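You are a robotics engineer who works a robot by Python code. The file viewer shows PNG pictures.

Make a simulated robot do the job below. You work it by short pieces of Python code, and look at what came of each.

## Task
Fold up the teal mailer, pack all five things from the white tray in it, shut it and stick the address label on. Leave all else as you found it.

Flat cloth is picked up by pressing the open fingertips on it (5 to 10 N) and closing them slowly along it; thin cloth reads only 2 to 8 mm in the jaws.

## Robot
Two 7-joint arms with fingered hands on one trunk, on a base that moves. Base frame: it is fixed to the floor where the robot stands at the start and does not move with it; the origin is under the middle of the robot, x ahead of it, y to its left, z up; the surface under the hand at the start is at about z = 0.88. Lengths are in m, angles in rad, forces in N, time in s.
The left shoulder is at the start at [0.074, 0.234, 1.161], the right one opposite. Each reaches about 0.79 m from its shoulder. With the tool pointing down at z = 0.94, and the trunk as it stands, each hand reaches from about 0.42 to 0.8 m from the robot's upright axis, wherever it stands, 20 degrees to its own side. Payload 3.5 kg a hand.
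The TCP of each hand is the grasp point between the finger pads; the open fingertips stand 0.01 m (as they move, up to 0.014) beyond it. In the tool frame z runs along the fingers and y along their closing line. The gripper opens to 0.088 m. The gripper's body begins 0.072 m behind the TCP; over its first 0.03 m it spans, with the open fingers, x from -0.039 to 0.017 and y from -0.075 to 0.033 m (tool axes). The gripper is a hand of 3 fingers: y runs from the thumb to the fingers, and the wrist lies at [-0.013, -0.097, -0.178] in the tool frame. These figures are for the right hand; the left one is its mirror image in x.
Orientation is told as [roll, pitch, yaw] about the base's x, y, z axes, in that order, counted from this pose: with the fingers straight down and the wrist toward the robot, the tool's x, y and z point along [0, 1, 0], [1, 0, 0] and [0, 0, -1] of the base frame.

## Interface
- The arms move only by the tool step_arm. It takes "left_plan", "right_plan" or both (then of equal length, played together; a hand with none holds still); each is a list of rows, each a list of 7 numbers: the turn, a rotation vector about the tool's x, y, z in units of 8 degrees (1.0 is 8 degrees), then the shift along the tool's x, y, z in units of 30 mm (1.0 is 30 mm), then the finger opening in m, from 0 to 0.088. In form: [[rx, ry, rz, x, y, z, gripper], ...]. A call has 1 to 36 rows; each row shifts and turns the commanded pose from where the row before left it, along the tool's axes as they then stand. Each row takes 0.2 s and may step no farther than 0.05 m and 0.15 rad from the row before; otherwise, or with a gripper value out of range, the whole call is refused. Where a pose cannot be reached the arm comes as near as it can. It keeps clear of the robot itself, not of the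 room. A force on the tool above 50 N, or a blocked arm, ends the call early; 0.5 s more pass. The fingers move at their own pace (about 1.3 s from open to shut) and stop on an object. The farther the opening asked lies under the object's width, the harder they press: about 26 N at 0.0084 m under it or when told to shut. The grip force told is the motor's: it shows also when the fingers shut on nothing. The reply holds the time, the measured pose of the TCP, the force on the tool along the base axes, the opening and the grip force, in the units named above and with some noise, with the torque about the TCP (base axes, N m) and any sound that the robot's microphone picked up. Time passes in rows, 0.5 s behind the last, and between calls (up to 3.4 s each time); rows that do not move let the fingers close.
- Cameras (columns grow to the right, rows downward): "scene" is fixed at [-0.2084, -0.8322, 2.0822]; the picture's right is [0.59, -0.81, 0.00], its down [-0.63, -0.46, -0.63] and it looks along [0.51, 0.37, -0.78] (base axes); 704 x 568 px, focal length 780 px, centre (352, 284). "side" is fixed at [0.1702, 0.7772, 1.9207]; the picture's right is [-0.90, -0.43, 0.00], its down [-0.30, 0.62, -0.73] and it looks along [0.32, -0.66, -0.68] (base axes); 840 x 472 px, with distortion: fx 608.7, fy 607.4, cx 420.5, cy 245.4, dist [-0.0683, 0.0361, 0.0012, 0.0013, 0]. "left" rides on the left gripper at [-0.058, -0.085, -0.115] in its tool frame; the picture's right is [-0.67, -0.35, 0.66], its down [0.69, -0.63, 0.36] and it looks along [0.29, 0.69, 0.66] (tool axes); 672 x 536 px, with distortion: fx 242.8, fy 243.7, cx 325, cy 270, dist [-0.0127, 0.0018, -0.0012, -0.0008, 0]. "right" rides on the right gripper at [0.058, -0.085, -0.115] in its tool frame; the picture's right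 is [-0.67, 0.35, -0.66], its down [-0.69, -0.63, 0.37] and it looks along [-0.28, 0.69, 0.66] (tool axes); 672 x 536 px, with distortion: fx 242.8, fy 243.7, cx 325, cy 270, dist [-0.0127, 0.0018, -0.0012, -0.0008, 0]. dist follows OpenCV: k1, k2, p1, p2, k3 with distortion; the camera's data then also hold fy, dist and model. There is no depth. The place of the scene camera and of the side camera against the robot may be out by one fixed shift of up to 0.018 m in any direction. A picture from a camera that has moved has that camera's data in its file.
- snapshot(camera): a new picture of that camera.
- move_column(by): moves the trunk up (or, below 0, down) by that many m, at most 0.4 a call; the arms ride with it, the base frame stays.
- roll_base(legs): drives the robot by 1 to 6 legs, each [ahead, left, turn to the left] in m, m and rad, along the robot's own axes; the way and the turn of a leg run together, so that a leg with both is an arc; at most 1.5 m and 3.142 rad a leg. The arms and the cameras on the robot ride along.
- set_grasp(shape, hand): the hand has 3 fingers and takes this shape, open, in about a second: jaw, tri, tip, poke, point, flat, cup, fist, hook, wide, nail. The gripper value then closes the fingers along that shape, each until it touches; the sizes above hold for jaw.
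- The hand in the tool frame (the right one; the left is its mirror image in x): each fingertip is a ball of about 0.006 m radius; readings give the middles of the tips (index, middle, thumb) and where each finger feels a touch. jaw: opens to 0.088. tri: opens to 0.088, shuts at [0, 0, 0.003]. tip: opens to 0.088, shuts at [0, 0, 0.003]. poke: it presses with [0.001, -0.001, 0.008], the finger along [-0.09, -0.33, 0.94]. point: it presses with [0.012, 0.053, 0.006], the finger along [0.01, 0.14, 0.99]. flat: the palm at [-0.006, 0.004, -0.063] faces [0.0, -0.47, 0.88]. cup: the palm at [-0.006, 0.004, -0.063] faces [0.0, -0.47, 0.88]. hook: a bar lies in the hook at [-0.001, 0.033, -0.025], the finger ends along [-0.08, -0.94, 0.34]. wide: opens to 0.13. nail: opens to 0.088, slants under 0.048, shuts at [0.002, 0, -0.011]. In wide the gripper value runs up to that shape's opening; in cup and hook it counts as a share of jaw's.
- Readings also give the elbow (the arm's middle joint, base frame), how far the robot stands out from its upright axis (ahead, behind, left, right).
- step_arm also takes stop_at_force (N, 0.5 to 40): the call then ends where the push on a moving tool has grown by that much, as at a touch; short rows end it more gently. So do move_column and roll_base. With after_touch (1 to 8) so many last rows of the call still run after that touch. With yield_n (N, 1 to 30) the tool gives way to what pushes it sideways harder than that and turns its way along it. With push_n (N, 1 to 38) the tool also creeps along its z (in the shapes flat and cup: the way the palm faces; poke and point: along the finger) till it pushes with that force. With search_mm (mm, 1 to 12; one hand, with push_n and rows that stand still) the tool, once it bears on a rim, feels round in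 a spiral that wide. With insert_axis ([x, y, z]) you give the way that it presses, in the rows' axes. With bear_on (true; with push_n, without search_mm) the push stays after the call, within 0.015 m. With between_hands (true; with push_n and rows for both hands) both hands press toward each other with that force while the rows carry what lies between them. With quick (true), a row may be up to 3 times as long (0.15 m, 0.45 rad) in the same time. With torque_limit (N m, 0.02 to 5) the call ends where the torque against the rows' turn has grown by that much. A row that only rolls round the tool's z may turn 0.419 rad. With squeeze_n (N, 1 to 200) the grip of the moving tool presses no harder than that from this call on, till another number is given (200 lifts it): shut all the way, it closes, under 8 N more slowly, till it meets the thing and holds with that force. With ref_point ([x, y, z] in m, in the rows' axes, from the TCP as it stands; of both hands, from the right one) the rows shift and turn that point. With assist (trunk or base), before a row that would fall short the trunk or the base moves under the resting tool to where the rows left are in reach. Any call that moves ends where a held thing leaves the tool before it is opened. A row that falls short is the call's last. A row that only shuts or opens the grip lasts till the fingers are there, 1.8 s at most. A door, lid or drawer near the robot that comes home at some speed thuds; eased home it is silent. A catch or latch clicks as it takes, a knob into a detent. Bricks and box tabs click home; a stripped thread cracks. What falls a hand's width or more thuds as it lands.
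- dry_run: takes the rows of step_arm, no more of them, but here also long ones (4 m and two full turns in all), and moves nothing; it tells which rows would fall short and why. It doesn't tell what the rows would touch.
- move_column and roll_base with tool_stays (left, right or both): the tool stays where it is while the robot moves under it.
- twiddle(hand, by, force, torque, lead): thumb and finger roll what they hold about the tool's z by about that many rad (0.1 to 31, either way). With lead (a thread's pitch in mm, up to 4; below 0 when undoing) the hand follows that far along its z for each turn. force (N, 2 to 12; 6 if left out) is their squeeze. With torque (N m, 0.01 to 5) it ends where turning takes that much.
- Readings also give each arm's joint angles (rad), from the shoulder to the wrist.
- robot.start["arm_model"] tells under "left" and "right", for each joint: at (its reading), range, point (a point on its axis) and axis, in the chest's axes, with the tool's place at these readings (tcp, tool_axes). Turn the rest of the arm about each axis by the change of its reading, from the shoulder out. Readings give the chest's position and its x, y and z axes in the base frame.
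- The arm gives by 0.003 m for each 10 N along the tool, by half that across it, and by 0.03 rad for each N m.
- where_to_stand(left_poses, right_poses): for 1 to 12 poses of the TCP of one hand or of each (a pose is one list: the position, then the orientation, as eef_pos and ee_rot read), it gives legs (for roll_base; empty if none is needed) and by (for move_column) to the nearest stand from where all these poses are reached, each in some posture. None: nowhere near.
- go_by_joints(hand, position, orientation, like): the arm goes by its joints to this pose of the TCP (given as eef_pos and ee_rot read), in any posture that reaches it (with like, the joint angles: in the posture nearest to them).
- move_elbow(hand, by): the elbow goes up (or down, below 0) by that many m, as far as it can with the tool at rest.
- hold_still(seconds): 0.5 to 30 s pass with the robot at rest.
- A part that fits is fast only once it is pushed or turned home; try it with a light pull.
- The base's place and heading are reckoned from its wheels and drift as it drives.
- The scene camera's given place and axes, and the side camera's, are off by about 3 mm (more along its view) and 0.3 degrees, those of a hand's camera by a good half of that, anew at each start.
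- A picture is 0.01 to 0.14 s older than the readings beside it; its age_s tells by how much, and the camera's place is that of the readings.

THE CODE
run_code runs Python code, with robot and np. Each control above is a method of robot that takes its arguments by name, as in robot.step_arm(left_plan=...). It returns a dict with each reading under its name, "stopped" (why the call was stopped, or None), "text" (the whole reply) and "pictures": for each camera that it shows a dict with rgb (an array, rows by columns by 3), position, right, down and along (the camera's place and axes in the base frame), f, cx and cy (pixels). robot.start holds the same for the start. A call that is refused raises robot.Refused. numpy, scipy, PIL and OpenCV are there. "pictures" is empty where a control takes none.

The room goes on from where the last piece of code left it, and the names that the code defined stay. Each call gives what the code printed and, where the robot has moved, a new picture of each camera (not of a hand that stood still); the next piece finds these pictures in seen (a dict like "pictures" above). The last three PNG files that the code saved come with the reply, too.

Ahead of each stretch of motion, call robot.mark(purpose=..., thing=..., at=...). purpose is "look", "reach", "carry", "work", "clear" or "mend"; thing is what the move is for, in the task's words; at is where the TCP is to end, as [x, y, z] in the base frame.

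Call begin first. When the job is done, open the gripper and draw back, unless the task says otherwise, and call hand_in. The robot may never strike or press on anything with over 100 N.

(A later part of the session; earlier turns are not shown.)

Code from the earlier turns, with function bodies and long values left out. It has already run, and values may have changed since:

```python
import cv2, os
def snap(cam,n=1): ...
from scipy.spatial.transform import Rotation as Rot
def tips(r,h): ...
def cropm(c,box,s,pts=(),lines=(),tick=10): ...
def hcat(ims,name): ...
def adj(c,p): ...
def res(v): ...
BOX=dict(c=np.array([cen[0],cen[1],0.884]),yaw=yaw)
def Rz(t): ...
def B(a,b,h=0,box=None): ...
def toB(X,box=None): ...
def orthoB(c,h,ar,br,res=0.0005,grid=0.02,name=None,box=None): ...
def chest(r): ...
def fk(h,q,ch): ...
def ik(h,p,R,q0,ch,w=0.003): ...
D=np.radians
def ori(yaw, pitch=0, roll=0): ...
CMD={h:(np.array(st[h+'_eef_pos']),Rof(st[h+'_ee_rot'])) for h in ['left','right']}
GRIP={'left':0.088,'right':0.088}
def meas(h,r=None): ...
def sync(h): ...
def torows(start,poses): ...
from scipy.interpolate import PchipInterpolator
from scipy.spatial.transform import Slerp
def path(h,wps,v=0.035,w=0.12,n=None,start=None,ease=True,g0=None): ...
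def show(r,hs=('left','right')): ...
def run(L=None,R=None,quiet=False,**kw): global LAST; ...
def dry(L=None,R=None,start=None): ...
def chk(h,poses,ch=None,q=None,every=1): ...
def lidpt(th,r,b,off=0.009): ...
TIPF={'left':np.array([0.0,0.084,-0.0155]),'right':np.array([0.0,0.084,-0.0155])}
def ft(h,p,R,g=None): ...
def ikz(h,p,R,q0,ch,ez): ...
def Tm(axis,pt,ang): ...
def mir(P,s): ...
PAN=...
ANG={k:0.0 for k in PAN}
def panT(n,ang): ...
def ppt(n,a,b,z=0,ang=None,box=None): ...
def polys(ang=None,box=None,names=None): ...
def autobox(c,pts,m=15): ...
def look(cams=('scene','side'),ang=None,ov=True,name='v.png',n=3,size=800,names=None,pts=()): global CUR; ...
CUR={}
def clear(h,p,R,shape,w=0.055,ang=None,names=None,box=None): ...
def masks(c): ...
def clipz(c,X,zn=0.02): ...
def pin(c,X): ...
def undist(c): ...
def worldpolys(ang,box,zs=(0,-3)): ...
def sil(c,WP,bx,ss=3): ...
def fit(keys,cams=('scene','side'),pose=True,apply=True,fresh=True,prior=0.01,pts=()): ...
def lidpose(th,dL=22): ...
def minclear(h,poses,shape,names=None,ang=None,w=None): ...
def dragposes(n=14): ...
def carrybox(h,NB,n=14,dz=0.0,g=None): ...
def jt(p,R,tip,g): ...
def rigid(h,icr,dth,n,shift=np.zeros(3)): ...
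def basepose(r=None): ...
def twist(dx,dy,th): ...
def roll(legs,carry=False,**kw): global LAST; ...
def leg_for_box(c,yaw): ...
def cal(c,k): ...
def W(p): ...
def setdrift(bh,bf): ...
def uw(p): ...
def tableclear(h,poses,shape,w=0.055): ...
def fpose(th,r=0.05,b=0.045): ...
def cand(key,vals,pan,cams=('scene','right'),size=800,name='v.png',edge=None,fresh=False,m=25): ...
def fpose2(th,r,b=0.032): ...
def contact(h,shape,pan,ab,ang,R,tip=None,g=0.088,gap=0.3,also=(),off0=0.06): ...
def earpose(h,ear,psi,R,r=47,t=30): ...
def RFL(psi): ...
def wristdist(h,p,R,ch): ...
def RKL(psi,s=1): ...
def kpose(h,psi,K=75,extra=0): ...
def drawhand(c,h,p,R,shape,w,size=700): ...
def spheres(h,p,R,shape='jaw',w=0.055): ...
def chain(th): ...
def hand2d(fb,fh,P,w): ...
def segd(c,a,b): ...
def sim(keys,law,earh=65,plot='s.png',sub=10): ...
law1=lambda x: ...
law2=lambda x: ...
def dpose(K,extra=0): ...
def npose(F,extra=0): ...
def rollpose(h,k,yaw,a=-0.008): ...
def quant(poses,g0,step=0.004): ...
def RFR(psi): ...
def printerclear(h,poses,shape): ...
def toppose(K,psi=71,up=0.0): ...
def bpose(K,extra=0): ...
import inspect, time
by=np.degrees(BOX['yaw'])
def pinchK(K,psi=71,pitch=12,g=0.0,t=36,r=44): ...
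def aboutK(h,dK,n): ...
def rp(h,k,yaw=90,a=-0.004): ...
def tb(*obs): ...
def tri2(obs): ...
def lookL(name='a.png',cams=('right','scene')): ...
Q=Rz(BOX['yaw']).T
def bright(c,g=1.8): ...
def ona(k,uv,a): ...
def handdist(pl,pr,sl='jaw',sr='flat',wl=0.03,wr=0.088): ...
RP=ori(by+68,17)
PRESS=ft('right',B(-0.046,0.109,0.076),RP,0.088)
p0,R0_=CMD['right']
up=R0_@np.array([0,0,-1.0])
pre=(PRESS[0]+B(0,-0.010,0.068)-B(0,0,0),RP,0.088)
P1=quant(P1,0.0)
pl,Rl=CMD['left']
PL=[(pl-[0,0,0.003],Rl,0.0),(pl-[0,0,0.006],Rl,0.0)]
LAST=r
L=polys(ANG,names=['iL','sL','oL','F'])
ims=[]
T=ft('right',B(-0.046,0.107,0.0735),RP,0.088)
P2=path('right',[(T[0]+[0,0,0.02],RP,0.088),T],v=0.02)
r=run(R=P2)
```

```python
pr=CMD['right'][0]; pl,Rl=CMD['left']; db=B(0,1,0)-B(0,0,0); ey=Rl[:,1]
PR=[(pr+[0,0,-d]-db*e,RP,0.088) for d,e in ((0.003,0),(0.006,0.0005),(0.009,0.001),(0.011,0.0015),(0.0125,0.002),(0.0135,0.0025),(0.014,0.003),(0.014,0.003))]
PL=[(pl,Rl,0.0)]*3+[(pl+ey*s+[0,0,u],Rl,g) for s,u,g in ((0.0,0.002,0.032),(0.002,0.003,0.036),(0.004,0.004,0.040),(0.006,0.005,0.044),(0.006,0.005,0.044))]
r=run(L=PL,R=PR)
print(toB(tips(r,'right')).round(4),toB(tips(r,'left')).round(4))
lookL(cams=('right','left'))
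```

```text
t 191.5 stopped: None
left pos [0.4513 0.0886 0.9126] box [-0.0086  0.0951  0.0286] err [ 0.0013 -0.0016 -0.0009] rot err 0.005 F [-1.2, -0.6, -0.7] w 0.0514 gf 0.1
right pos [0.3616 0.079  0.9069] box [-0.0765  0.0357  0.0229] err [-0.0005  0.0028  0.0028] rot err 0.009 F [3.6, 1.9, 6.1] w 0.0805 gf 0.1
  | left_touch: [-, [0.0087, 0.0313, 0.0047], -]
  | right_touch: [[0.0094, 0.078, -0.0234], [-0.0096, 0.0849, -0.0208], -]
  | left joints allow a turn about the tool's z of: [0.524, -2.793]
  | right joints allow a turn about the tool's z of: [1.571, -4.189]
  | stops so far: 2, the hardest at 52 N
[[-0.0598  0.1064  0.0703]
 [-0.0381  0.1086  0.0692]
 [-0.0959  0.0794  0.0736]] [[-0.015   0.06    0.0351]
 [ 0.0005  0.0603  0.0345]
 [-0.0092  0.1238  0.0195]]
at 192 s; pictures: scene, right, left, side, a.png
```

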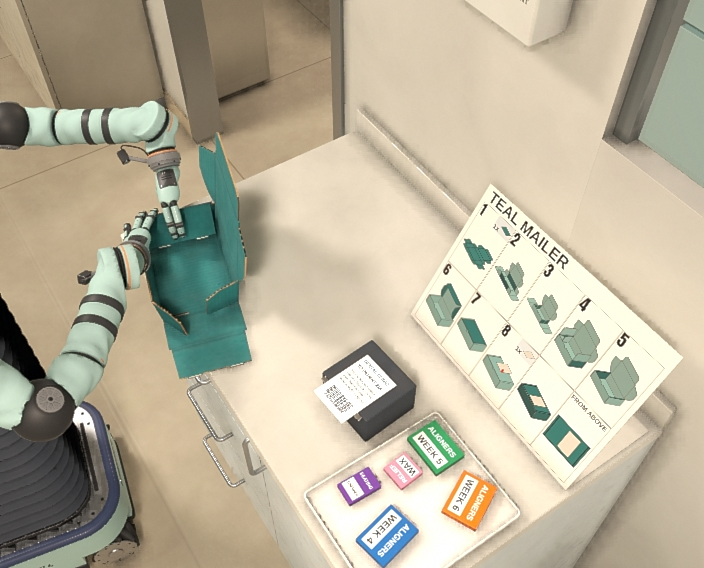

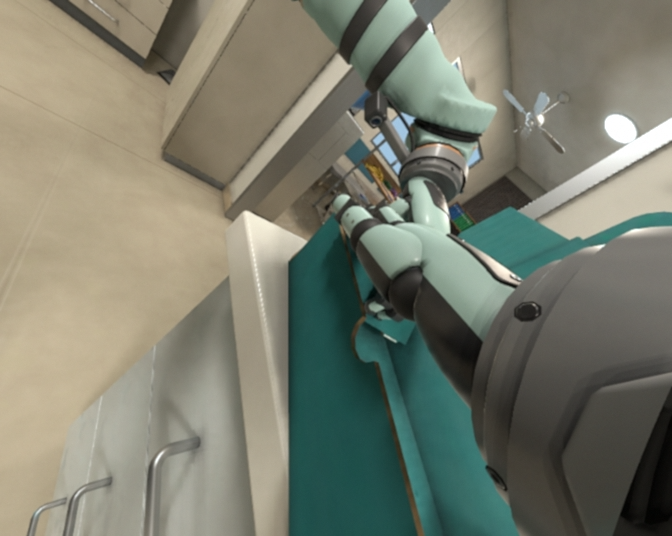

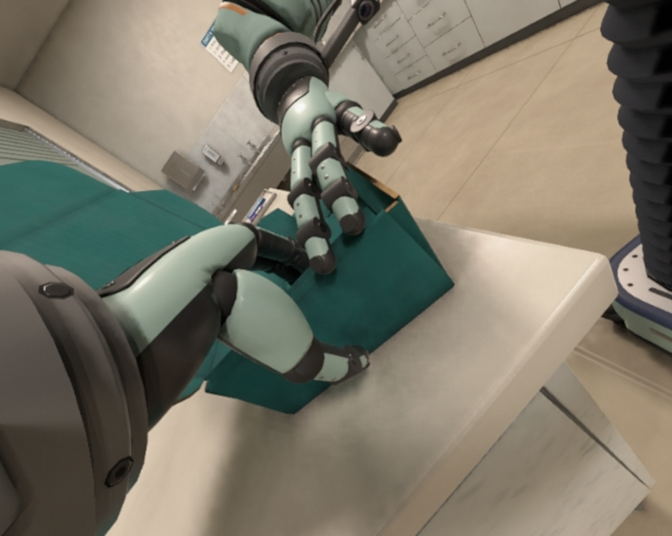

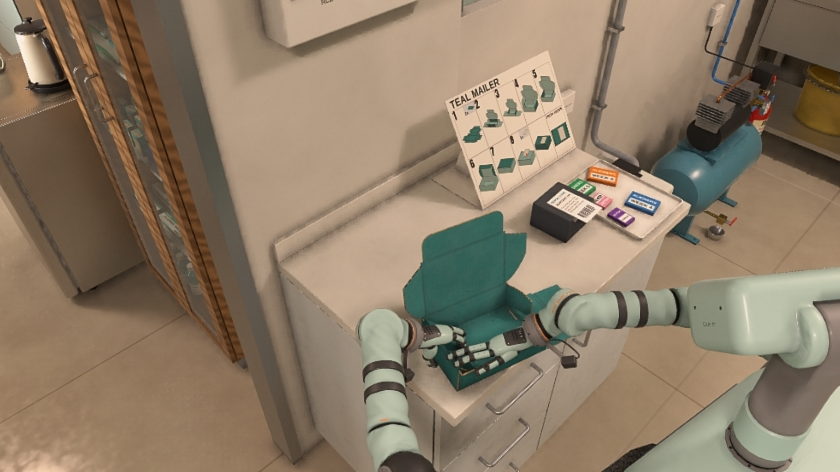

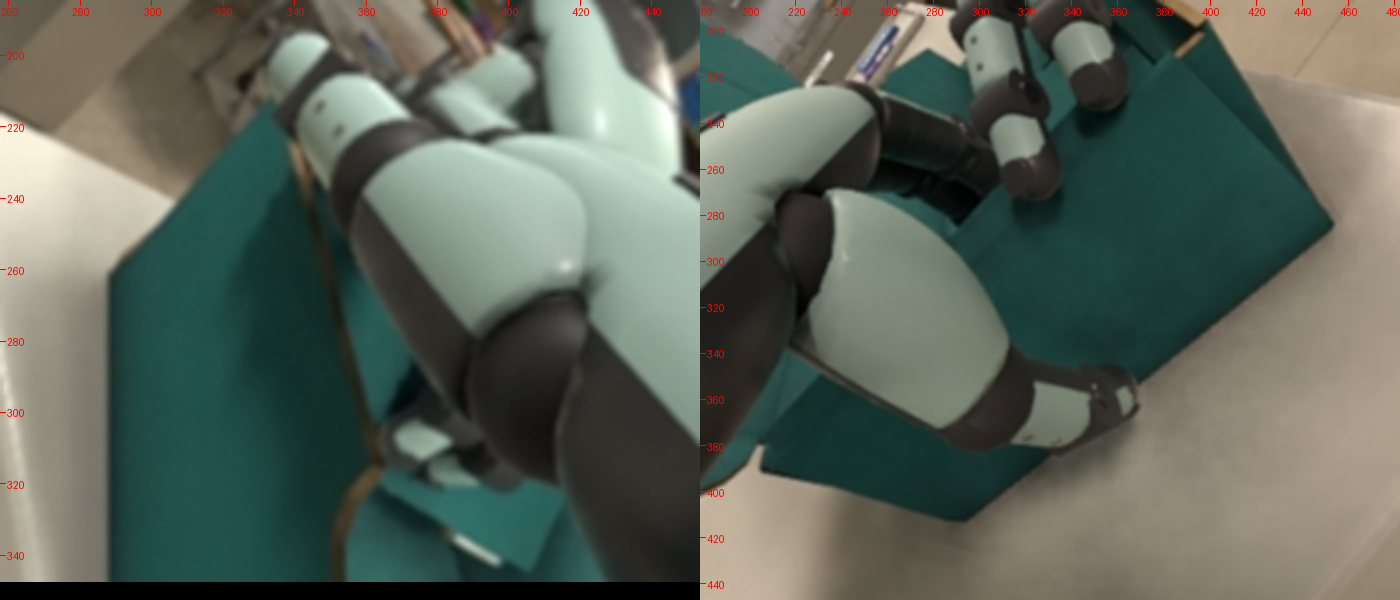

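```python
def touches(h,r=None):
    r=r or LAST; p,R=meas(h,r); return [None if t is None else (toB(p+R@np.array(t))*1000).round(1) for t in r.get(h+'_touch',[])]
print(touches('right'),touches('left'),Q@np.array(LAST['right_ft_force']))
for k in ('scene','side','left','right'): CUR[k]=cal(snap(k,6),k)
hcat([cropm(bright(CUR['left']),(340,175,460,295),6,tick=10),cropm(bright(CUR['left']),(195,330,305,420),7,tick=10)],'a.png')
cand('F',[80,85,90],['F'],cams=('right','side'),size=700)
```

```text
[array([-60.2, 101.9,  68.5]), array([-39.8, 101.7,  68. ]), None] [None, array([ 0.2, 63.6, 31.7]), None] [1.8532 3.6243 6.1   ]
at 192 s; pictures: a.png, v.png
```

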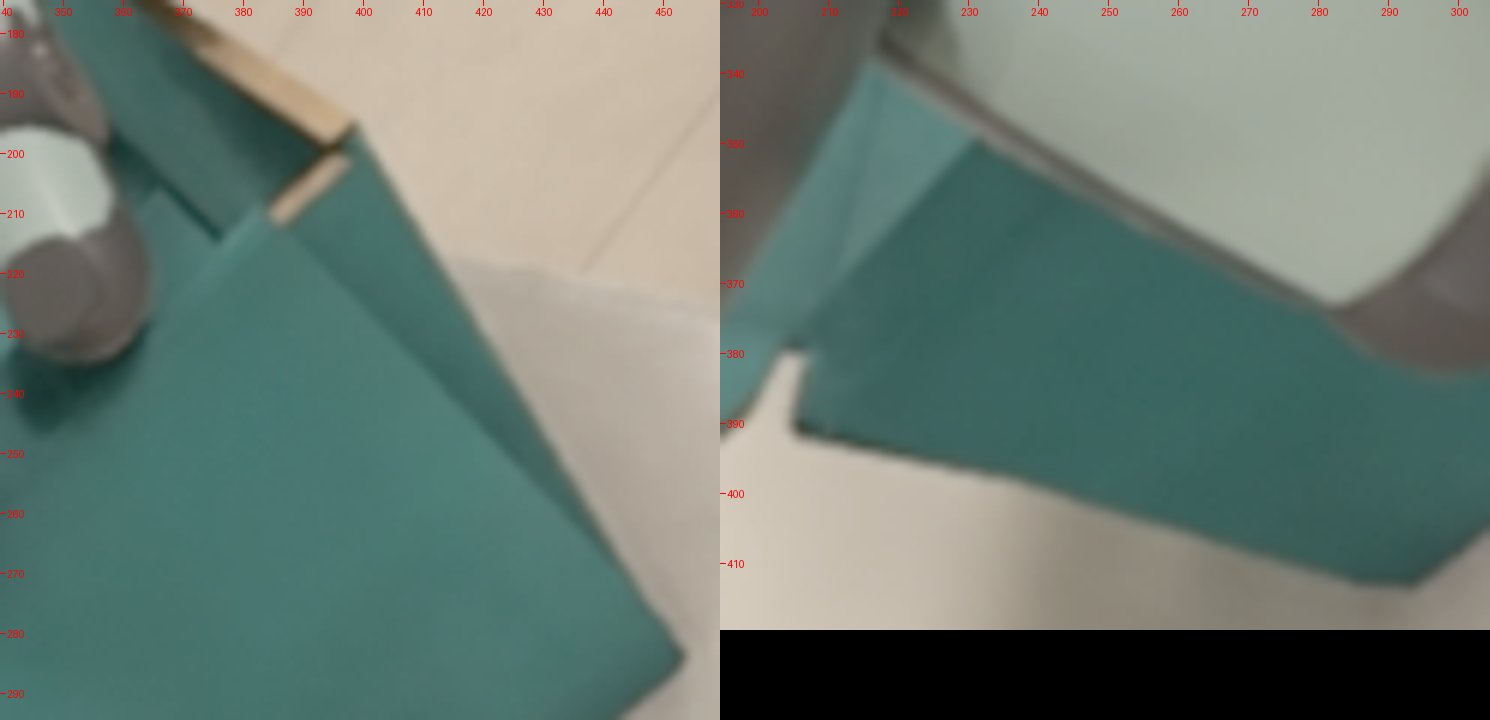

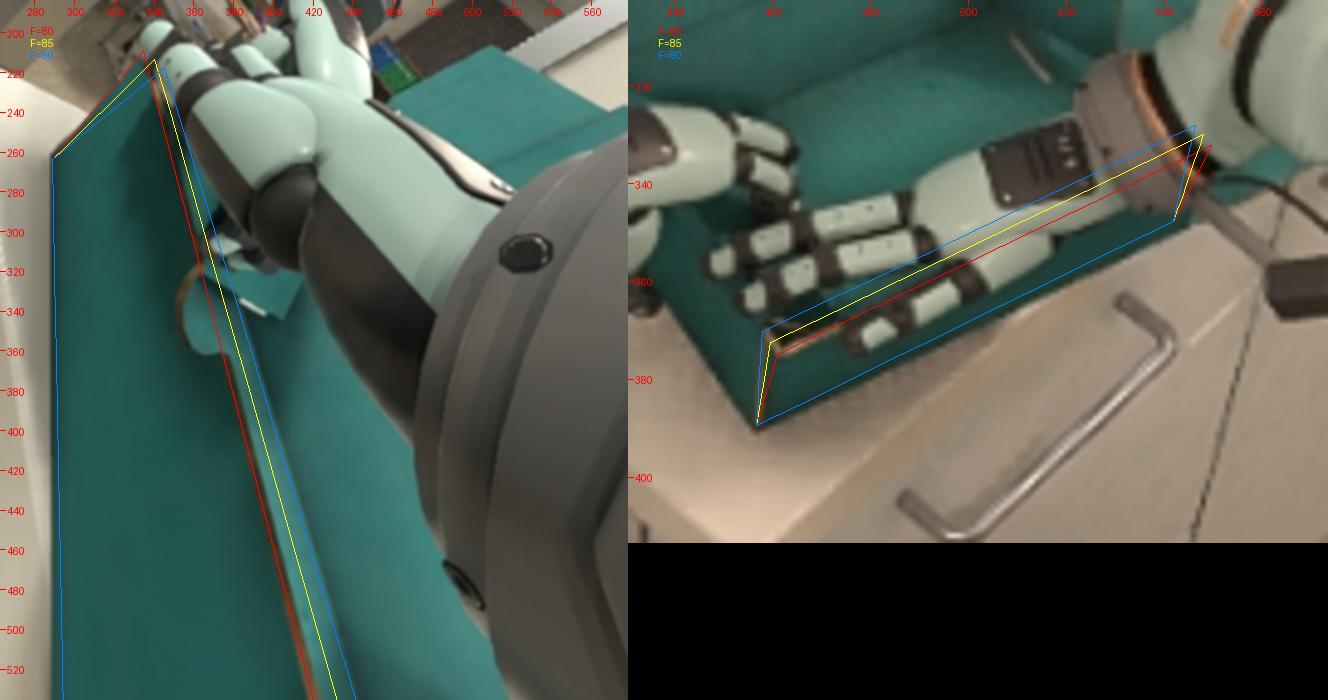

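```python
tipc=CMD['right'][0]+RP@TIPF['right']; print(toB(tipc))
RP2=ori(by+68,8)
T=ft('right',tipc+[0,0,-0.014]-db*0.001,RP2,0.088)
P2=path('right',[T],v=0.006,w=0.04)
print(len(P2),clear('right',T[0],RP2,'flat',names=['F']))
r=run(R=P2)
print(touches('right'),touches('left'),Q@np.array(LAST['right_ft_force']),toB(tips(r,'right')).round(4))
ANG['F']=81
cand('F',[80,85,90],['F'],cams=('right','left'),size=700,fresh=True)
```

```text
[-0.046   0.104   0.0595]
6 {'F': (0.1, 7)}
t 193.7 stopped: None
left pos [0.4493 0.0883 0.914 ] box [-0.01    0.0937  0.03  ] err [-0.0007 -0.0019  0.0005] rot err 0.005 F [0.1, -1.2, -0.2] w 0.0444 gf 0.0
right pos [0.3587 0.0785 0.9127] box [-0.0785  0.0336  0.0287] err [0.0015 0.006  0.0102] rot err 0.048 F [1.4, 4.3, 20.9] w 0.0 gf 0.0
  | left_touch: [[-0.0047, 0.0249, 0.0063], -, -]
  | right_touch: [[0.0095, 0.0775, -0.0243], [-0.0088, 0.0843, -0.0232], -]
  | right joints allow a turn about the tool's z of: [1.92, -4.189]
  | stops so far: 2, the hardest at 52 N
[array([-61. , 103.7,  67. ]), array([-41.5, 103.4,  67.2]), None] [array([-14.7,  68. ,  29.9]), None, None] [-1.3266  4.3232 20.9   ] [[-0.059   0.1093  0.0669]
 [-0.0387  0.1111  0.0654]
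 [-0.0962  0.0827  0.075 ]]
at 194 s; pictures: scene, right, left, side, v.png
```

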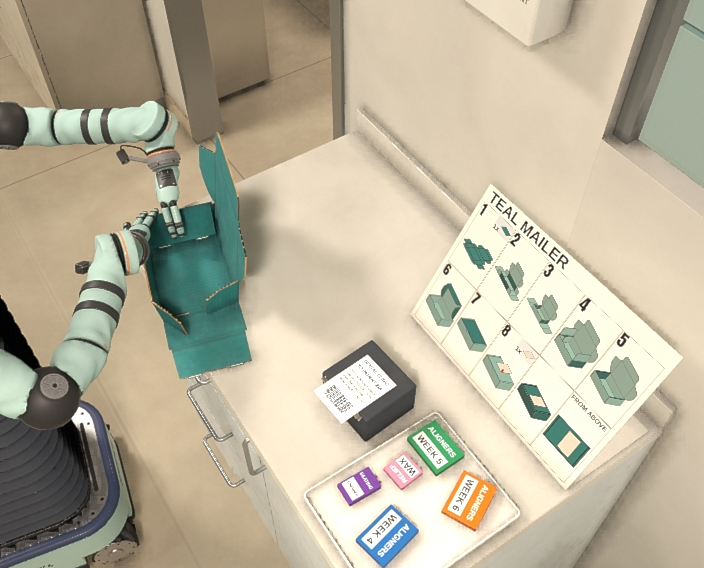

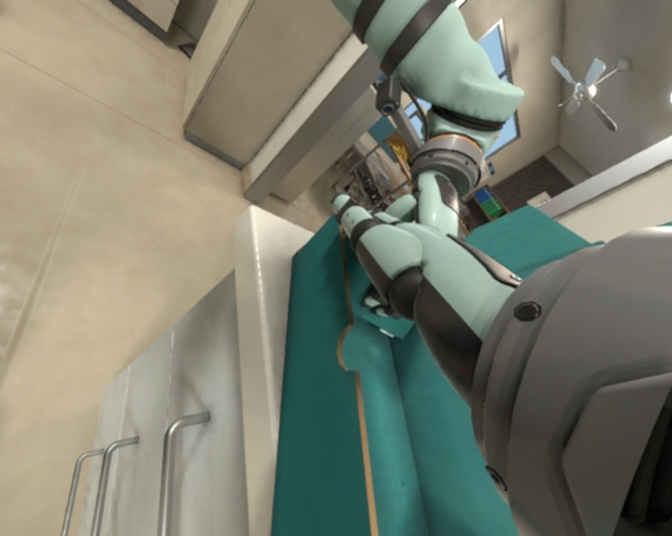

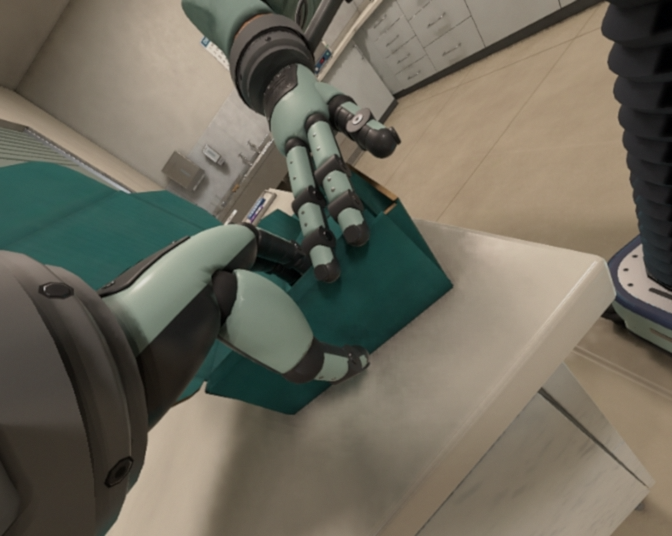

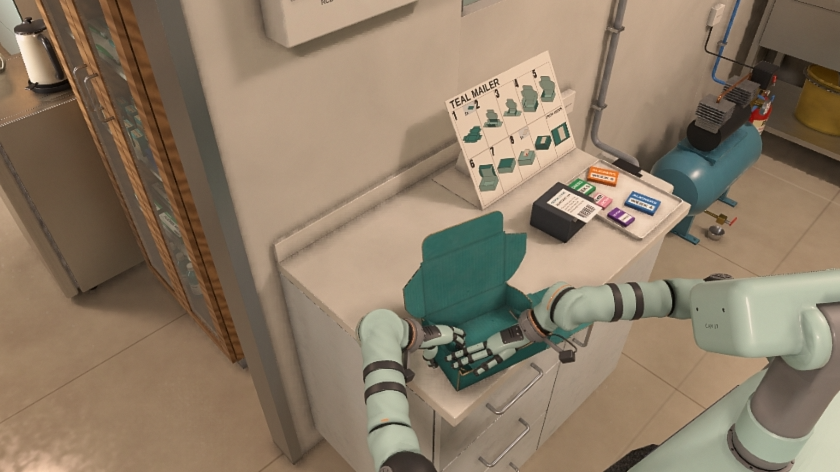

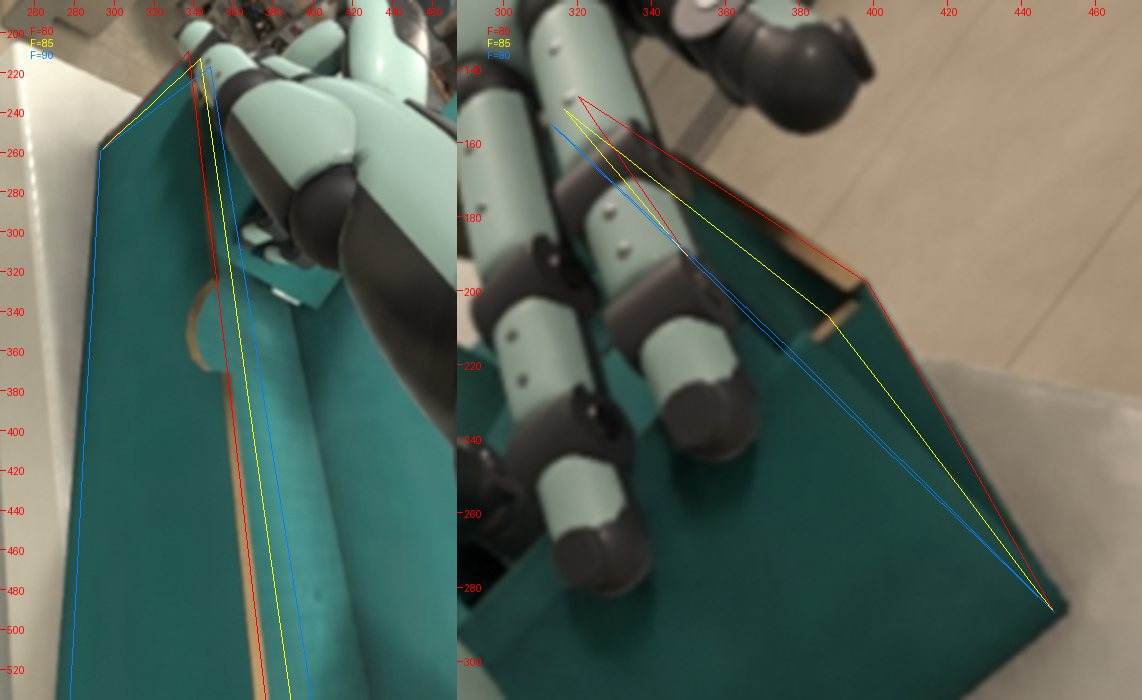

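```python
ANG.update(F=80.5,oL=90,sL=50,iL=87)
fit(['K','dL'],cams=('scene','side'),pose=False,fresh=True)
rng=np.random.default_rng(1); ch=chest(LAST); q0=np.array(LAST['left_joint angles'])
sh=fk('left',q0,ch)[2]
print([x.round(3) for x in sh]); 
WR=np.array([0.013,-0.097,-0.178])
def wd(p,R): return np.linalg.norm(p+R@WR-sh[1])
print(wd(*meas('left')))
A88=dict(ANG); A88['K']=ANG['K']
res_=[]; t0=time.time()
for it in range(6000):
    yaw=rng.uniform(-110,-20); pit=rng.uniform(-15,65); rol=rng.uniform(-30,90); g=rng.choice([0.0,0.044,0.088]); R=ori(by+yaw,pit,rol)
    b_=rng.uniform(0.085,0.12); h_=rng.uniform(0.04,0.11); tip=np.array([0.002,g/2+0.006,0.003])
    p=B(0.125,b_,h_)-R@tip
    if wd(B(0.11,b_,h_)-R@tip,R)>0.565: continue
    da=B(1,0,0)-B(0,0,0); ok=False
    cl=clear('left',p,R,'jaw',g,names=['K','lid','dL','oL','sL'])
    if min(v[0] for v in cl.values())<8: continue
    for s in range(12):
        m=min(v[0] for v in cl.values())
        if m<0.6: ok=True; break
        p=p-da*m/1000; cl=clear('left',p,R,'jaw',g,names=['K','lid','dL','oL','sL'])
    if not ok: continue
    n=min(cl,key=lambda k:cl[k][0])
    if n in('oL','sL') or min(cl['oL'][0],cl['sL'][0])<14: continue
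    c,rr=spheres('left',p,R,'jaw',g); i=cl[n][1]; l=(np.linalg.inv(panT(n,ANG))@np.r_[toB(c[i]),1])[:3]*1000
    if l[2]>-0.85*(rr[i]*1000+3): continue
    hh=l[0]-71; lev=max(0,l[0]-138)/hh+1.5*max(0,l[1]-96.5)/hh*(n=='dL')
    if tableclear('left',[(p,R,g)],'jaw')[0]<0.01: continue
    res_.append((round(lev,2),round(wd(p+da*0.01,R),3),n,i,l.round(0),round(yaw),round(pit),round(rol),g,toB(p).round(3)))
print(len(res_),time.time()-t0)
for x in sorted(res_,key=lambda x:x[0]+5*x[1])[:25]: print(x)
```

```text
box [0.4036 0.0058 0.884 ] -35.09 {'K': (np.float64(84.2), np.float64(0.2)), 'dL': (np.float64(22.0), np.float64(1.5))}
[array([0.083, 0.464, 1.231]), array([0.131, 0.511, 1.237]), array([0.199, 0.493, 1.181]), array([0.365, 0.427, 1.065]), array([0.431, 0.36 , 1.049]), array([0.538, 0.198, 1.065]), array([0.514, 0.163, 1.03 ])]
0.545210055903056
63 11.909565210342407
(np.float64(0.67), np.float64(0.542), 'dL', 16, array([157., 122., -11.]), -54, 40, 60, np.float64(0.088), array([0.108, 0.164, 0.044]))
(np.float64(0.66), np.float64(0.566), 'dL', 16, array([201., 112., -11.]), -110, 0, 60, np.float64(0.088), array([0.128, 0.154, 0.1  ]))
(np.float64(0.69), np.float64(0.577), 'dL', 16, array([178., 119., -11.]), -84, 26, 67, np.float64(0.088), array([0.125, 0.155, 0.074]))
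(np.float64(0.98), np.float64(0.526), 'dL', 15, array([178., 140., -12.]), -61, 29, 38, np.float64(0.088), array([0.092, 0.165, 0.052]))
(np.float64(0.84), np.float64(0.564), 'dL', 16, array([178., 130., -11.]), -68, 38, 61, np.float64(0.088), array([0.115, 0.166, 0.066]))
(np.float64(0.9), np.float64(0.564), 'dL', 7, array([166., 135., -12.]), -57, 44, 23, np.float64(0.088), array([0.1  , 0.145, 0.053]))
(np.float64(1.03), np.float64(0.543), 'dL', 7, array([177., 143., -11.]), -53, 34, 2, np.float64(0.088), array([0.079, 0.151, 0.057]))
(np.float64(0.9), np.float64(0.572), 'dL', 6, array([165., 135., -12.]), -62, 29, 8, np.float64(0.088), array([0.091, 0.139, 0.041]))
(np.float64(1.02), np.float64(0.551), 'dL', 5, array([179., 142., -12.]), -41, 25, -25, np.float64(0.088), array([0.07 , 0.123, 0.049]))
(np.float64(1.02), np.float64(0.551), 'dL', 5, array([227., 143., -12.]), -44, 13, -19, np.float64(0.088), array([0.069, 0.137, 0.095]))
(np.float64(0.93), np.float64(0.57), 'dL', 15, array([183., 136., -11.]), -69, 39, 68, np.float64(0.088), array([0.124, 0.157, 0.078]))
(np.float64(0.98), np.float64(0.56), 'dL', 8, array([174., 140., -11.]), -54, 47, -25, np.float64(0.088), array([0.061, 0.136, 0.058]))
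(np.float64(1.03), np.float64(0.55), 'dL', 5, array([226., 144., -12.]), -48, 8, -7, np.float64(0.088), array([0.074, 0.151, 0.093]))
(np.float64(1.04), np.float64(0.549), 'dL', 5, array([206., 145., -12.]), -46, 24, -16, np.float64(0.044), array([0.076, 0.133, 0.075]))
(np.float64(1.03), np.float64(0.551), 'dL', 14, array([179., 144., -12.]), -98, -2, 43, np.float64(0.088), array([0.106, 0.17 , 0.06 ]))
(np.float64(0.93), np.float64(0.572), 'dL', 7, array([170., 137., -11.]), -55, 52, 29, np.float64(0.088), array([0.105, 0.145, 0.06 ]))
(np.float64(1.06), np.float64(0.547), 'dL', 5, array([221., 147., -12.]), -31, 5, -30, np.float64(0.088), array([0.056, 0.134, 0.093]))
(np.float64(1.1), np.float64(0.542), 'dL', 5, array([223., 152., -12.]), -50, 22, -5, np.float64(0.088), array([0.082, 0.148, 0.091]))
(np.float64(1.0), np.float64(0.563), 'dL', 7, array([174., 141., -11.]), -71, 23, 19, np.float64(0.088), array([0.09, 0.16, 0.06]))
(np.float64(0.97), np.float64(0.569), 'dL', 5, array([202., 138., -12.]), -57, 28, -7, np.float64(0.088), array([0.087, 0.129, 0.07 ]))
(np.float64(1.02), np.float64(0.559), 'dL', 6, array([173., 143., -11.]), -58, 34, 8, np.float64(0.088), array([0.09 , 0.144, 0.049]))
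(np.float64(1.05), np.float64(0.555), 'dL', 14, array([180., 145., -12.]), -80, 21, 55, np.float64(0.088), array([0.115, 0.158, 0.063]))
(np.float64(1.07), np.float64(0.552), 'dL', 5, array([206., 148., -12.]), -48, 10, -8, np.float64(0.088), array([0.071, 0.152, 0.073]))
(np.float64(0.98), np.float64(0.571), 'dL', 5, array([178., 140., -12.]), -60, 20, 0, np.float64(0.088), array([0.085, 0.14 , 0.046]))
(np.float64(0.98), np.float64(0.571), 'dL', 5, array([207., 139., -12.]), -68, 20, 11, np.float64(0.044), array([0.098, 0.143, 0.077]))
at 194 s; pictures: none, as the robot has not moved
```

```python
ANG['K']=83.5
IDX=np.array([0.0104,0.0808,-0.0201]); THB=np.array([0.0346,0.048,-0.0393])
def fp(yaw,pit,rol,a=-0.056,b=0.107,h=0.068):
    R=ori(by+yaw,pit,rol); return (B(a,b,h)-R@IDX,R,0.088)
def partclear(ps,F):
    a=dict(ANG); a['F']=F; c,r=spheres('right',ps[0],ps[1],'flat'); M=np.linalg.inv(panT('F',a)); l=(toB(c)@M[:3,:3].T+M[:3,3])*1000
    poly=np.array(PAN['F'][3],np.float32); dd=np.array([max(0,-cv2.pointPolygonTest(poly,(float(x),float(y)),True)) for x,y,_ in l]); d=np.hypot(dd,l[:,2]+1.5)-1.5-r*1000
    return 'body %.1f idx %.1f thumbbase %.1f thumbtip %.1f'%(d[:5].min(),d[5:12].min(),d[19:23].min(),d[23:].min())
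for pit,rol in [(17,-25),(20,-30),(17,-35),(22,-25),(14,-42)]:
    for yaw,F in ((64,80.5),(72,80.5),(82,85),(92,89)):
        ps=fp(yaw,pit,rol); print(pit,rol,yaw,F,'thumb',(toB(ps[0]+ps[1]@THB)*1000).round(),partclear(ps,F),handdist(meas('left'),ps,wl=0.044),clear('right',ps[0],ps[1],'flat',names=['eFR']))
    chk('right',[fp(64,pit,rol),fp(92,pit,rol)])
```

```text
17 -25 64 80.5 thumb [-95.  85.  66.] body 19.2 idx 7.0 thumbbase 20.5 thumbtip 5.0 (np.float64(11.7), 5, 17) {'eFR': (70.0, 0)}
17 -25 72 80.5 thumb [-92.  80.  66.] body 16.9 idx 9.0 thumbbase 12.6 thumbtip 1.5 (np.float64(10.8), 5, 17) {'eFR': (57.0, 0)}
17 -25 82 85 thumb [-87.  74.  66.] body 17.4 idx 9.9 thumbbase 6.3 thumbtip 1.0 (np.float64(9.4), 6, 16) {'eFR': (48.8, 0)}
17 -25 92 89 thumb [-80.  69.  66.] body 21.4 idx 10.8 thumbbase 1.1 thumbtip -0.9 (np.float64(6.6), 6, 16) {'eFR': (23.7, 2)}
0 err 0.000 0.00 [ 0.64  0.6  -0.89  1.9   0.62 -0.93  0.26] elbow [-0.029 -0.101  1.029]
1 err 0.000 0.00 [ 0.69  0.5  -0.66  1.53  1.58 -0.98 -0.91] elbow [ 0.001 -0.087  1.03 ]
20 -30 64 80.5 thumb [-94.  84.  62.] body 15.6 idx 4.7 thumbbase 17.7 thumbtip 3.7 (np.float64(12.0), 5, 17) {'eFR': (64.9, 0)}
20 -30 72 80.5 thumb [-91.  79.  62.] body 12.8 idx 6.8 thumbbase 8.9 thumbtip 0.0 (np.float64(11.1), 5, 17) {'eFR': (50.6, 0)}
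20 -30 82 85 thumb [-85.  73.  62.] body 13.3 idx 8.0 thumbbase 1.8 thumbtip -0.4 (np.float64(10.2), 6, 16) {'eFR': (41.1, 0)}
20 -30 92 89 thumb [-79.  69.  62.] body 17.8 idx 10.4 thumbbase -4.7 thumbtip -4.1 (np.float64(7.3), 6, 16) {'eFR': (12.8, 2)}
0 err 0.000 0.00 [ 0.59  0.58 -0.87  1.89  0.52 -0.85  0.18] elbow [-0.039 -0.094  1.018]
1 err 0.000 0.00 [ 0.64  0.46 -0.61  1.52  1.59 -0.95 -1.08] elbow [-0.006 -0.076  1.017]
17 -35 64 80.5 thumb [-95.  85.  61.] body 20.7 idx 6.0 thumbbase 20.0 thumbtip 4.0 (np.float64(12.3), 5, 18) {'eFR': (76.5, 0)}
17 -35 72 80.5 thumb [-91.  80.  61.] body 17.1 idx 7.6 thumbbase 11.5 thumbtip 0.4 (np.float64(11.6), 5, 17) {'eFR': (61.4, 0)}
17 -35 82 85 thumb [-86.  74.  61.] body 16.2 idx 8.4 thumbbase 4.6 thumbtip 0.0 (np.float64(11.1), 5, 17) {'eFR': (49.2, 0)}
17 -35 92 89 thumb [-80.  69.  61.] body 18.8 idx 9.9 thumbbase -2.2 thumbtip -2.8 (np.float64(8.8), 5, 16) {'eFR': (19.9, 2)}
0 err 0.000 0.00 [ 0.61  0.57 -0.9   1.93  0.44 -0.96  0.24] elbow [-0.033 -0.093  1.019]
1 err 0.000 0.00 [ 0.69  0.55 -0.74  1.6   1.46 -0.79 -1.  ] elbow [-0.01  -0.098  1.034]
22 -25 64 80.5 thumb [-94.  84.  63.] body 11.7 idx 3.7 thumbbase 16.4 thumbtip 3.7 (np.float64(11.8), 5, 17) {'eFR': (56.3, 0)}
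22 -25 72 80.5 thumb [-91.  79.  63.] body 9.8 idx 5.7 thumbbase 7.5 thumbtip -0.1 (np.float64(10.8), 5, 17) {'eFR': (42.8, 0)}
22 -25 82 85 thumb [-85.  73.  63.] body 11.6 idx 7.6 thumbbase 0.2 thumbtip -0.6 (np.float64(8.8), 6, 16) {'eFR': (35.8, 0)}
22 -25 92 89 thumb [-79.  69.  63.] body 16.1 idx 10.7 thumbbase -5.8 thumbtip -4.9 (np.float64(5.9), 6, 16) {'eFR': (8.9, 2)}
0 err 0.000 0.00 [ 0.59  0.59 -0.86  1.86  0.6  -0.77  0.13] elbow [-0.042 -0.095  1.019]
1 err 0.000 0.00 [ 0.64  0.42 -0.56  1.46  1.69 -1.03 -1.08] elbow [ 0.    -0.068  1.014]
14 -42 64 80.5 thumb [-95.  85.  60.] body 25.7 idx 6.1 thumbbase 22.2 thumbtip 4.3 (np.float64(12.5), 5, 18) {'eFR': (89.5, 0)}
14 -42 72 80.5 thumb [-91.  80.  60.] body 21.2 idx 8.0 thumbbase 14.0 thumbtip 0.8 (np.float64(12.8), 5, 17) {'eFR': (73.0, 0)}
14 -42 82 85 thumb [-86.  74.  60.] body 18.7 idx 8.2 thumbbase 7.2 thumbtip 0.4 (np.float64(12.3), 5, 17) {'eFR': (57.6, 0)}
14 -42 92 89 thumb [-80.  70.  60.] body 19.3 idx 9.0 thumbbase -0.2 thumbtip -1.7 (np.float64(11.0), 5, 16) {'eFR': (27.0, 2)}
0 err 0.000 0.00 [ 0.63  0.56 -0.95  1.96  0.33 -1.09  0.31] elbow [-0.027 -0.09   1.019]
1 err 0.000 0.00 [ 1.16  0.82 -1.49  1.7   0.47 -0.2   0.1 ] elbow [ 0.03  -0.155  1.162]
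at 194 s; pictures: none, as the robot has not moved
```

```python
PA=fp(66,18,-34,a=-0.057,b=0.106,h=0.065)
print((toB(PA[0]+PA[1]@THB)*1000).round(),partclear(PA,80.5))
def tippath(h,loc,wps,n):
    # interpolate about a point fixed in the tool
    p,R=CMD[h]; W_=[(p+R@loc,R)]+[(w[0]+w[1]@loc,w[1]) for w in wps]; c=np.arange(len(W_)); Pp=PchipInterpolator(c,np.array([w[0] for w in W_])); Sl=Slerp(c,Rot.from_matrix([w[1] for w in W_]))
    s=np.ones(n); s[0]=s[-1]=.4; s[1]=s[-2]=.8; out=[]
    for t in np.minimum(np.cumsum(s)/s.sum()*c[-1],c[-1]):
        Rr=Sl(t).as_matrix(); out.append((Pp(t)-Rr@loc,Rr,wps[-1][2]))
    return out
P1=tippath('right',IDX,[fp(66,12,-10,a=-0.058,b=0.104,h=0.061),PA],9)
print([partclear(q,80.5) for q in P1[::2]]); chk('right',P1,every=4)
robot.mark(purpose='work',thing='teal mailer, front wall',at=[float(x) for x in PA[0]])
r=run(R=P1)
print(touches('right'),touches('left'),Q@np.array(LAST['right_ft_force']),toB(tips(r,'right')).round(4))
cand('F',[80,85,90],['F'],cams=('right','left'),size=700,fresh=True)
```

```text
[-95.  82.  58.] body 15.7 idx 2.8 thumbbase 17.3 thumbtip 4.5
['body 10.6 idx 1.8 thumbbase 14.7 thumbtip 2.9', 'body 14.7 idx 3.8 thumbbase 19.0 thumbtip 5.6', 'body 16.9 idx 4.4 thumbbase 21.0 thumbtip 6.8', 'body 17.0 idx 4.1 thumbbase 19.2 thumbtip 5.5', 'body 15.7 idx 2.8 thumbbase 17.3 thumbtip 4.5']
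0 err 0.000 0.00 [ 0.86  0.69 -1.02  1.74  1.27 -0.9   0.21] elbow [ 0.004 -0.13   1.082]
4 err 0.000 0.00 [ 0.76  0.67 -0.97  1.85  0.92 -0.91  0.3 ] elbow [-0.014 -0.122  1.06 ]
8 err 0.000 0.00 [ 0.64  0.62 -0.94  1.91  0.46 -0.86  0.23] elbow [-0.033 -0.105  1.031]
t 195.9 stopped: None
left pos [0.4517 0.0885 0.9137] box [-0.0082  0.0953  0.0297] err [ 0.0017 -0.0017  0.0002] rot err 0.005 F [-0.2, -1.4, 0.6] w 0.0439 gf 0.1
right pos [0.3737 0.0625 0.9192] box [-0.0571  0.0292  0.0352] err [-0.0007  0.002   0.0009] rot err 0.007 F [0.6, 0.0, -0.3] w 0.0806 gf 0.0
  | left_touch: [[-0.0058, 0.0234, 0.0038], -, -]
  | right_touch: [[0.012, 0.0601, -0.0318], -, -]
  | right joints allow a turn about the tool's z of: [1.222, -5.411]
  | stops so far: 2, the hardest at 52 N
[array([-72. ,  87.7,  68.6]), None, None] [array([-13.9,  71.6,  31.7]), None, None] [ 0.4909  0.3449 -0.3   ] [[-0.0584  0.1072  0.0651]
 [-0.0392  0.1077  0.0738]
 [-0.0965  0.0829  0.0587]]
at 196 s; pictures: scene, right, side, v.png
```

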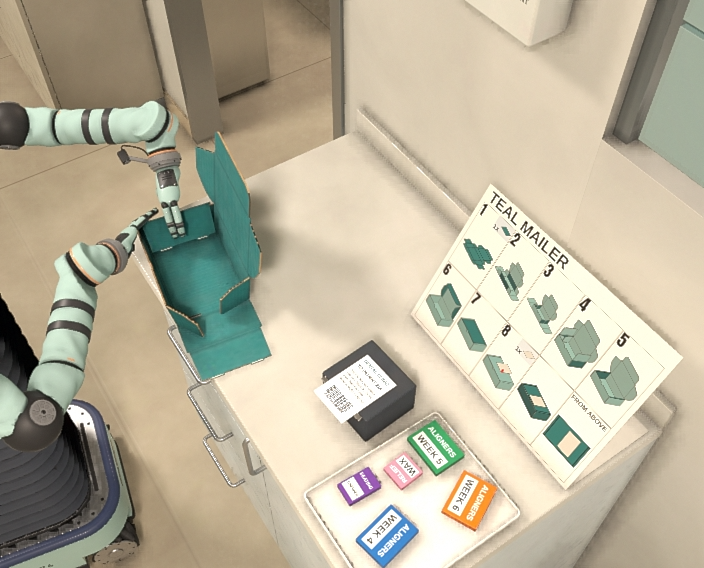

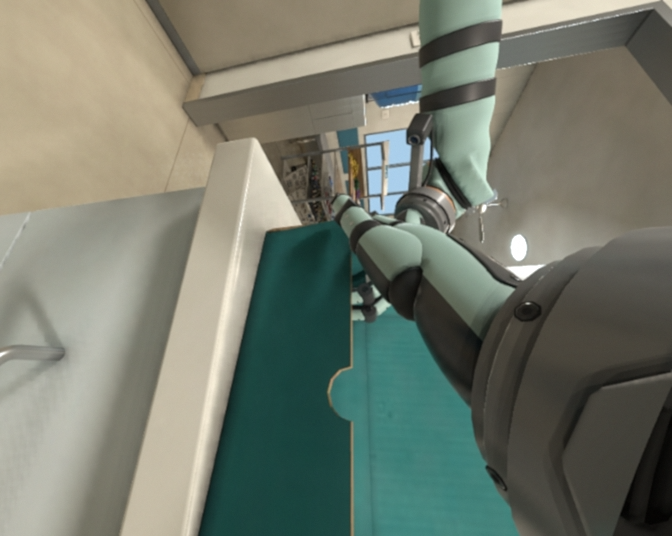

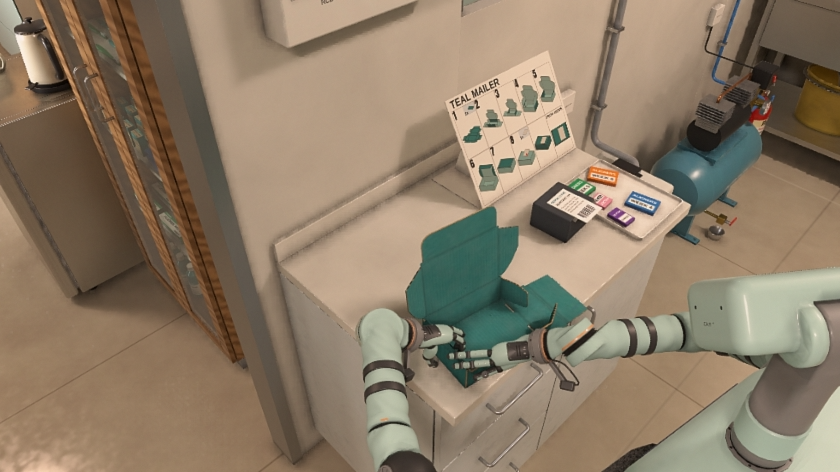

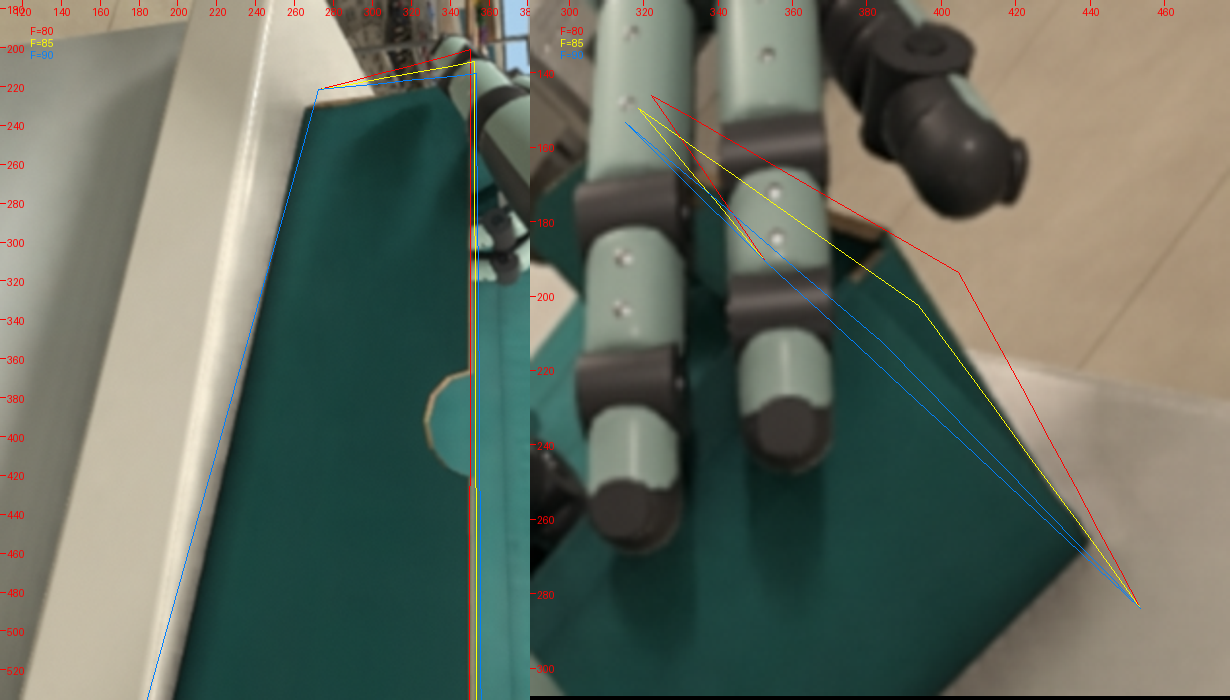

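```python
piv=B(0,0.095,0); dth=D(11); BOX['c']=piv+Rz(dth)@(BOX['c']-piv); BOX['yaw']+=dth
fit(['K','eFR','eKR'],cams=('scene','side'))
fit(['K'],cams=('scene','side','left','right'))
by=np.degrees(BOX['yaw']); Q=Rz(BOX['yaw']).T; db=B(0,1,0)-B(0,0,0); da=B(1,0,0)-B(0,0,0)
print(touches('right'),touches('left'),toB(tips(LAST,'right')).round(4),toB(tips(LAST,'left')).round(4),uw(BOX['c']))
look(('scene','side'))
look(('left','right'),name='a.png',names=['iL','sL','oL','F'])
```

```text
box [ 0.4056 -0.0088  0.884 ] -29.71 {'K': (np.float64(84.0), np.float64(0.3)), 'eFR': (np.float64(40.0), np.float64(99.5)), 'eKR': (np.float64(79.5), np.float64(17.2))}
box [ 0.4048 -0.0085  0.884 ] -29.65 {'K': (np.float64(83.8), np.float64(0.2))}
[array([-71.4, 106.1,  68.6]), None, None] [array([-15.2,  84.6,  31.7]), None, None] [[-0.056   0.1241  0.0651]
 [-0.0369  0.1229  0.0738]
 [-0.0963  0.1036  0.0587]] [[-0.0146  0.0799  0.0333]
 [-0.0015  0.0795  0.0322]
 [-0.0051  0.1347  0.0218]] [0.1769 0.0857]
at 196 s; pictures: v.png, a.png
```

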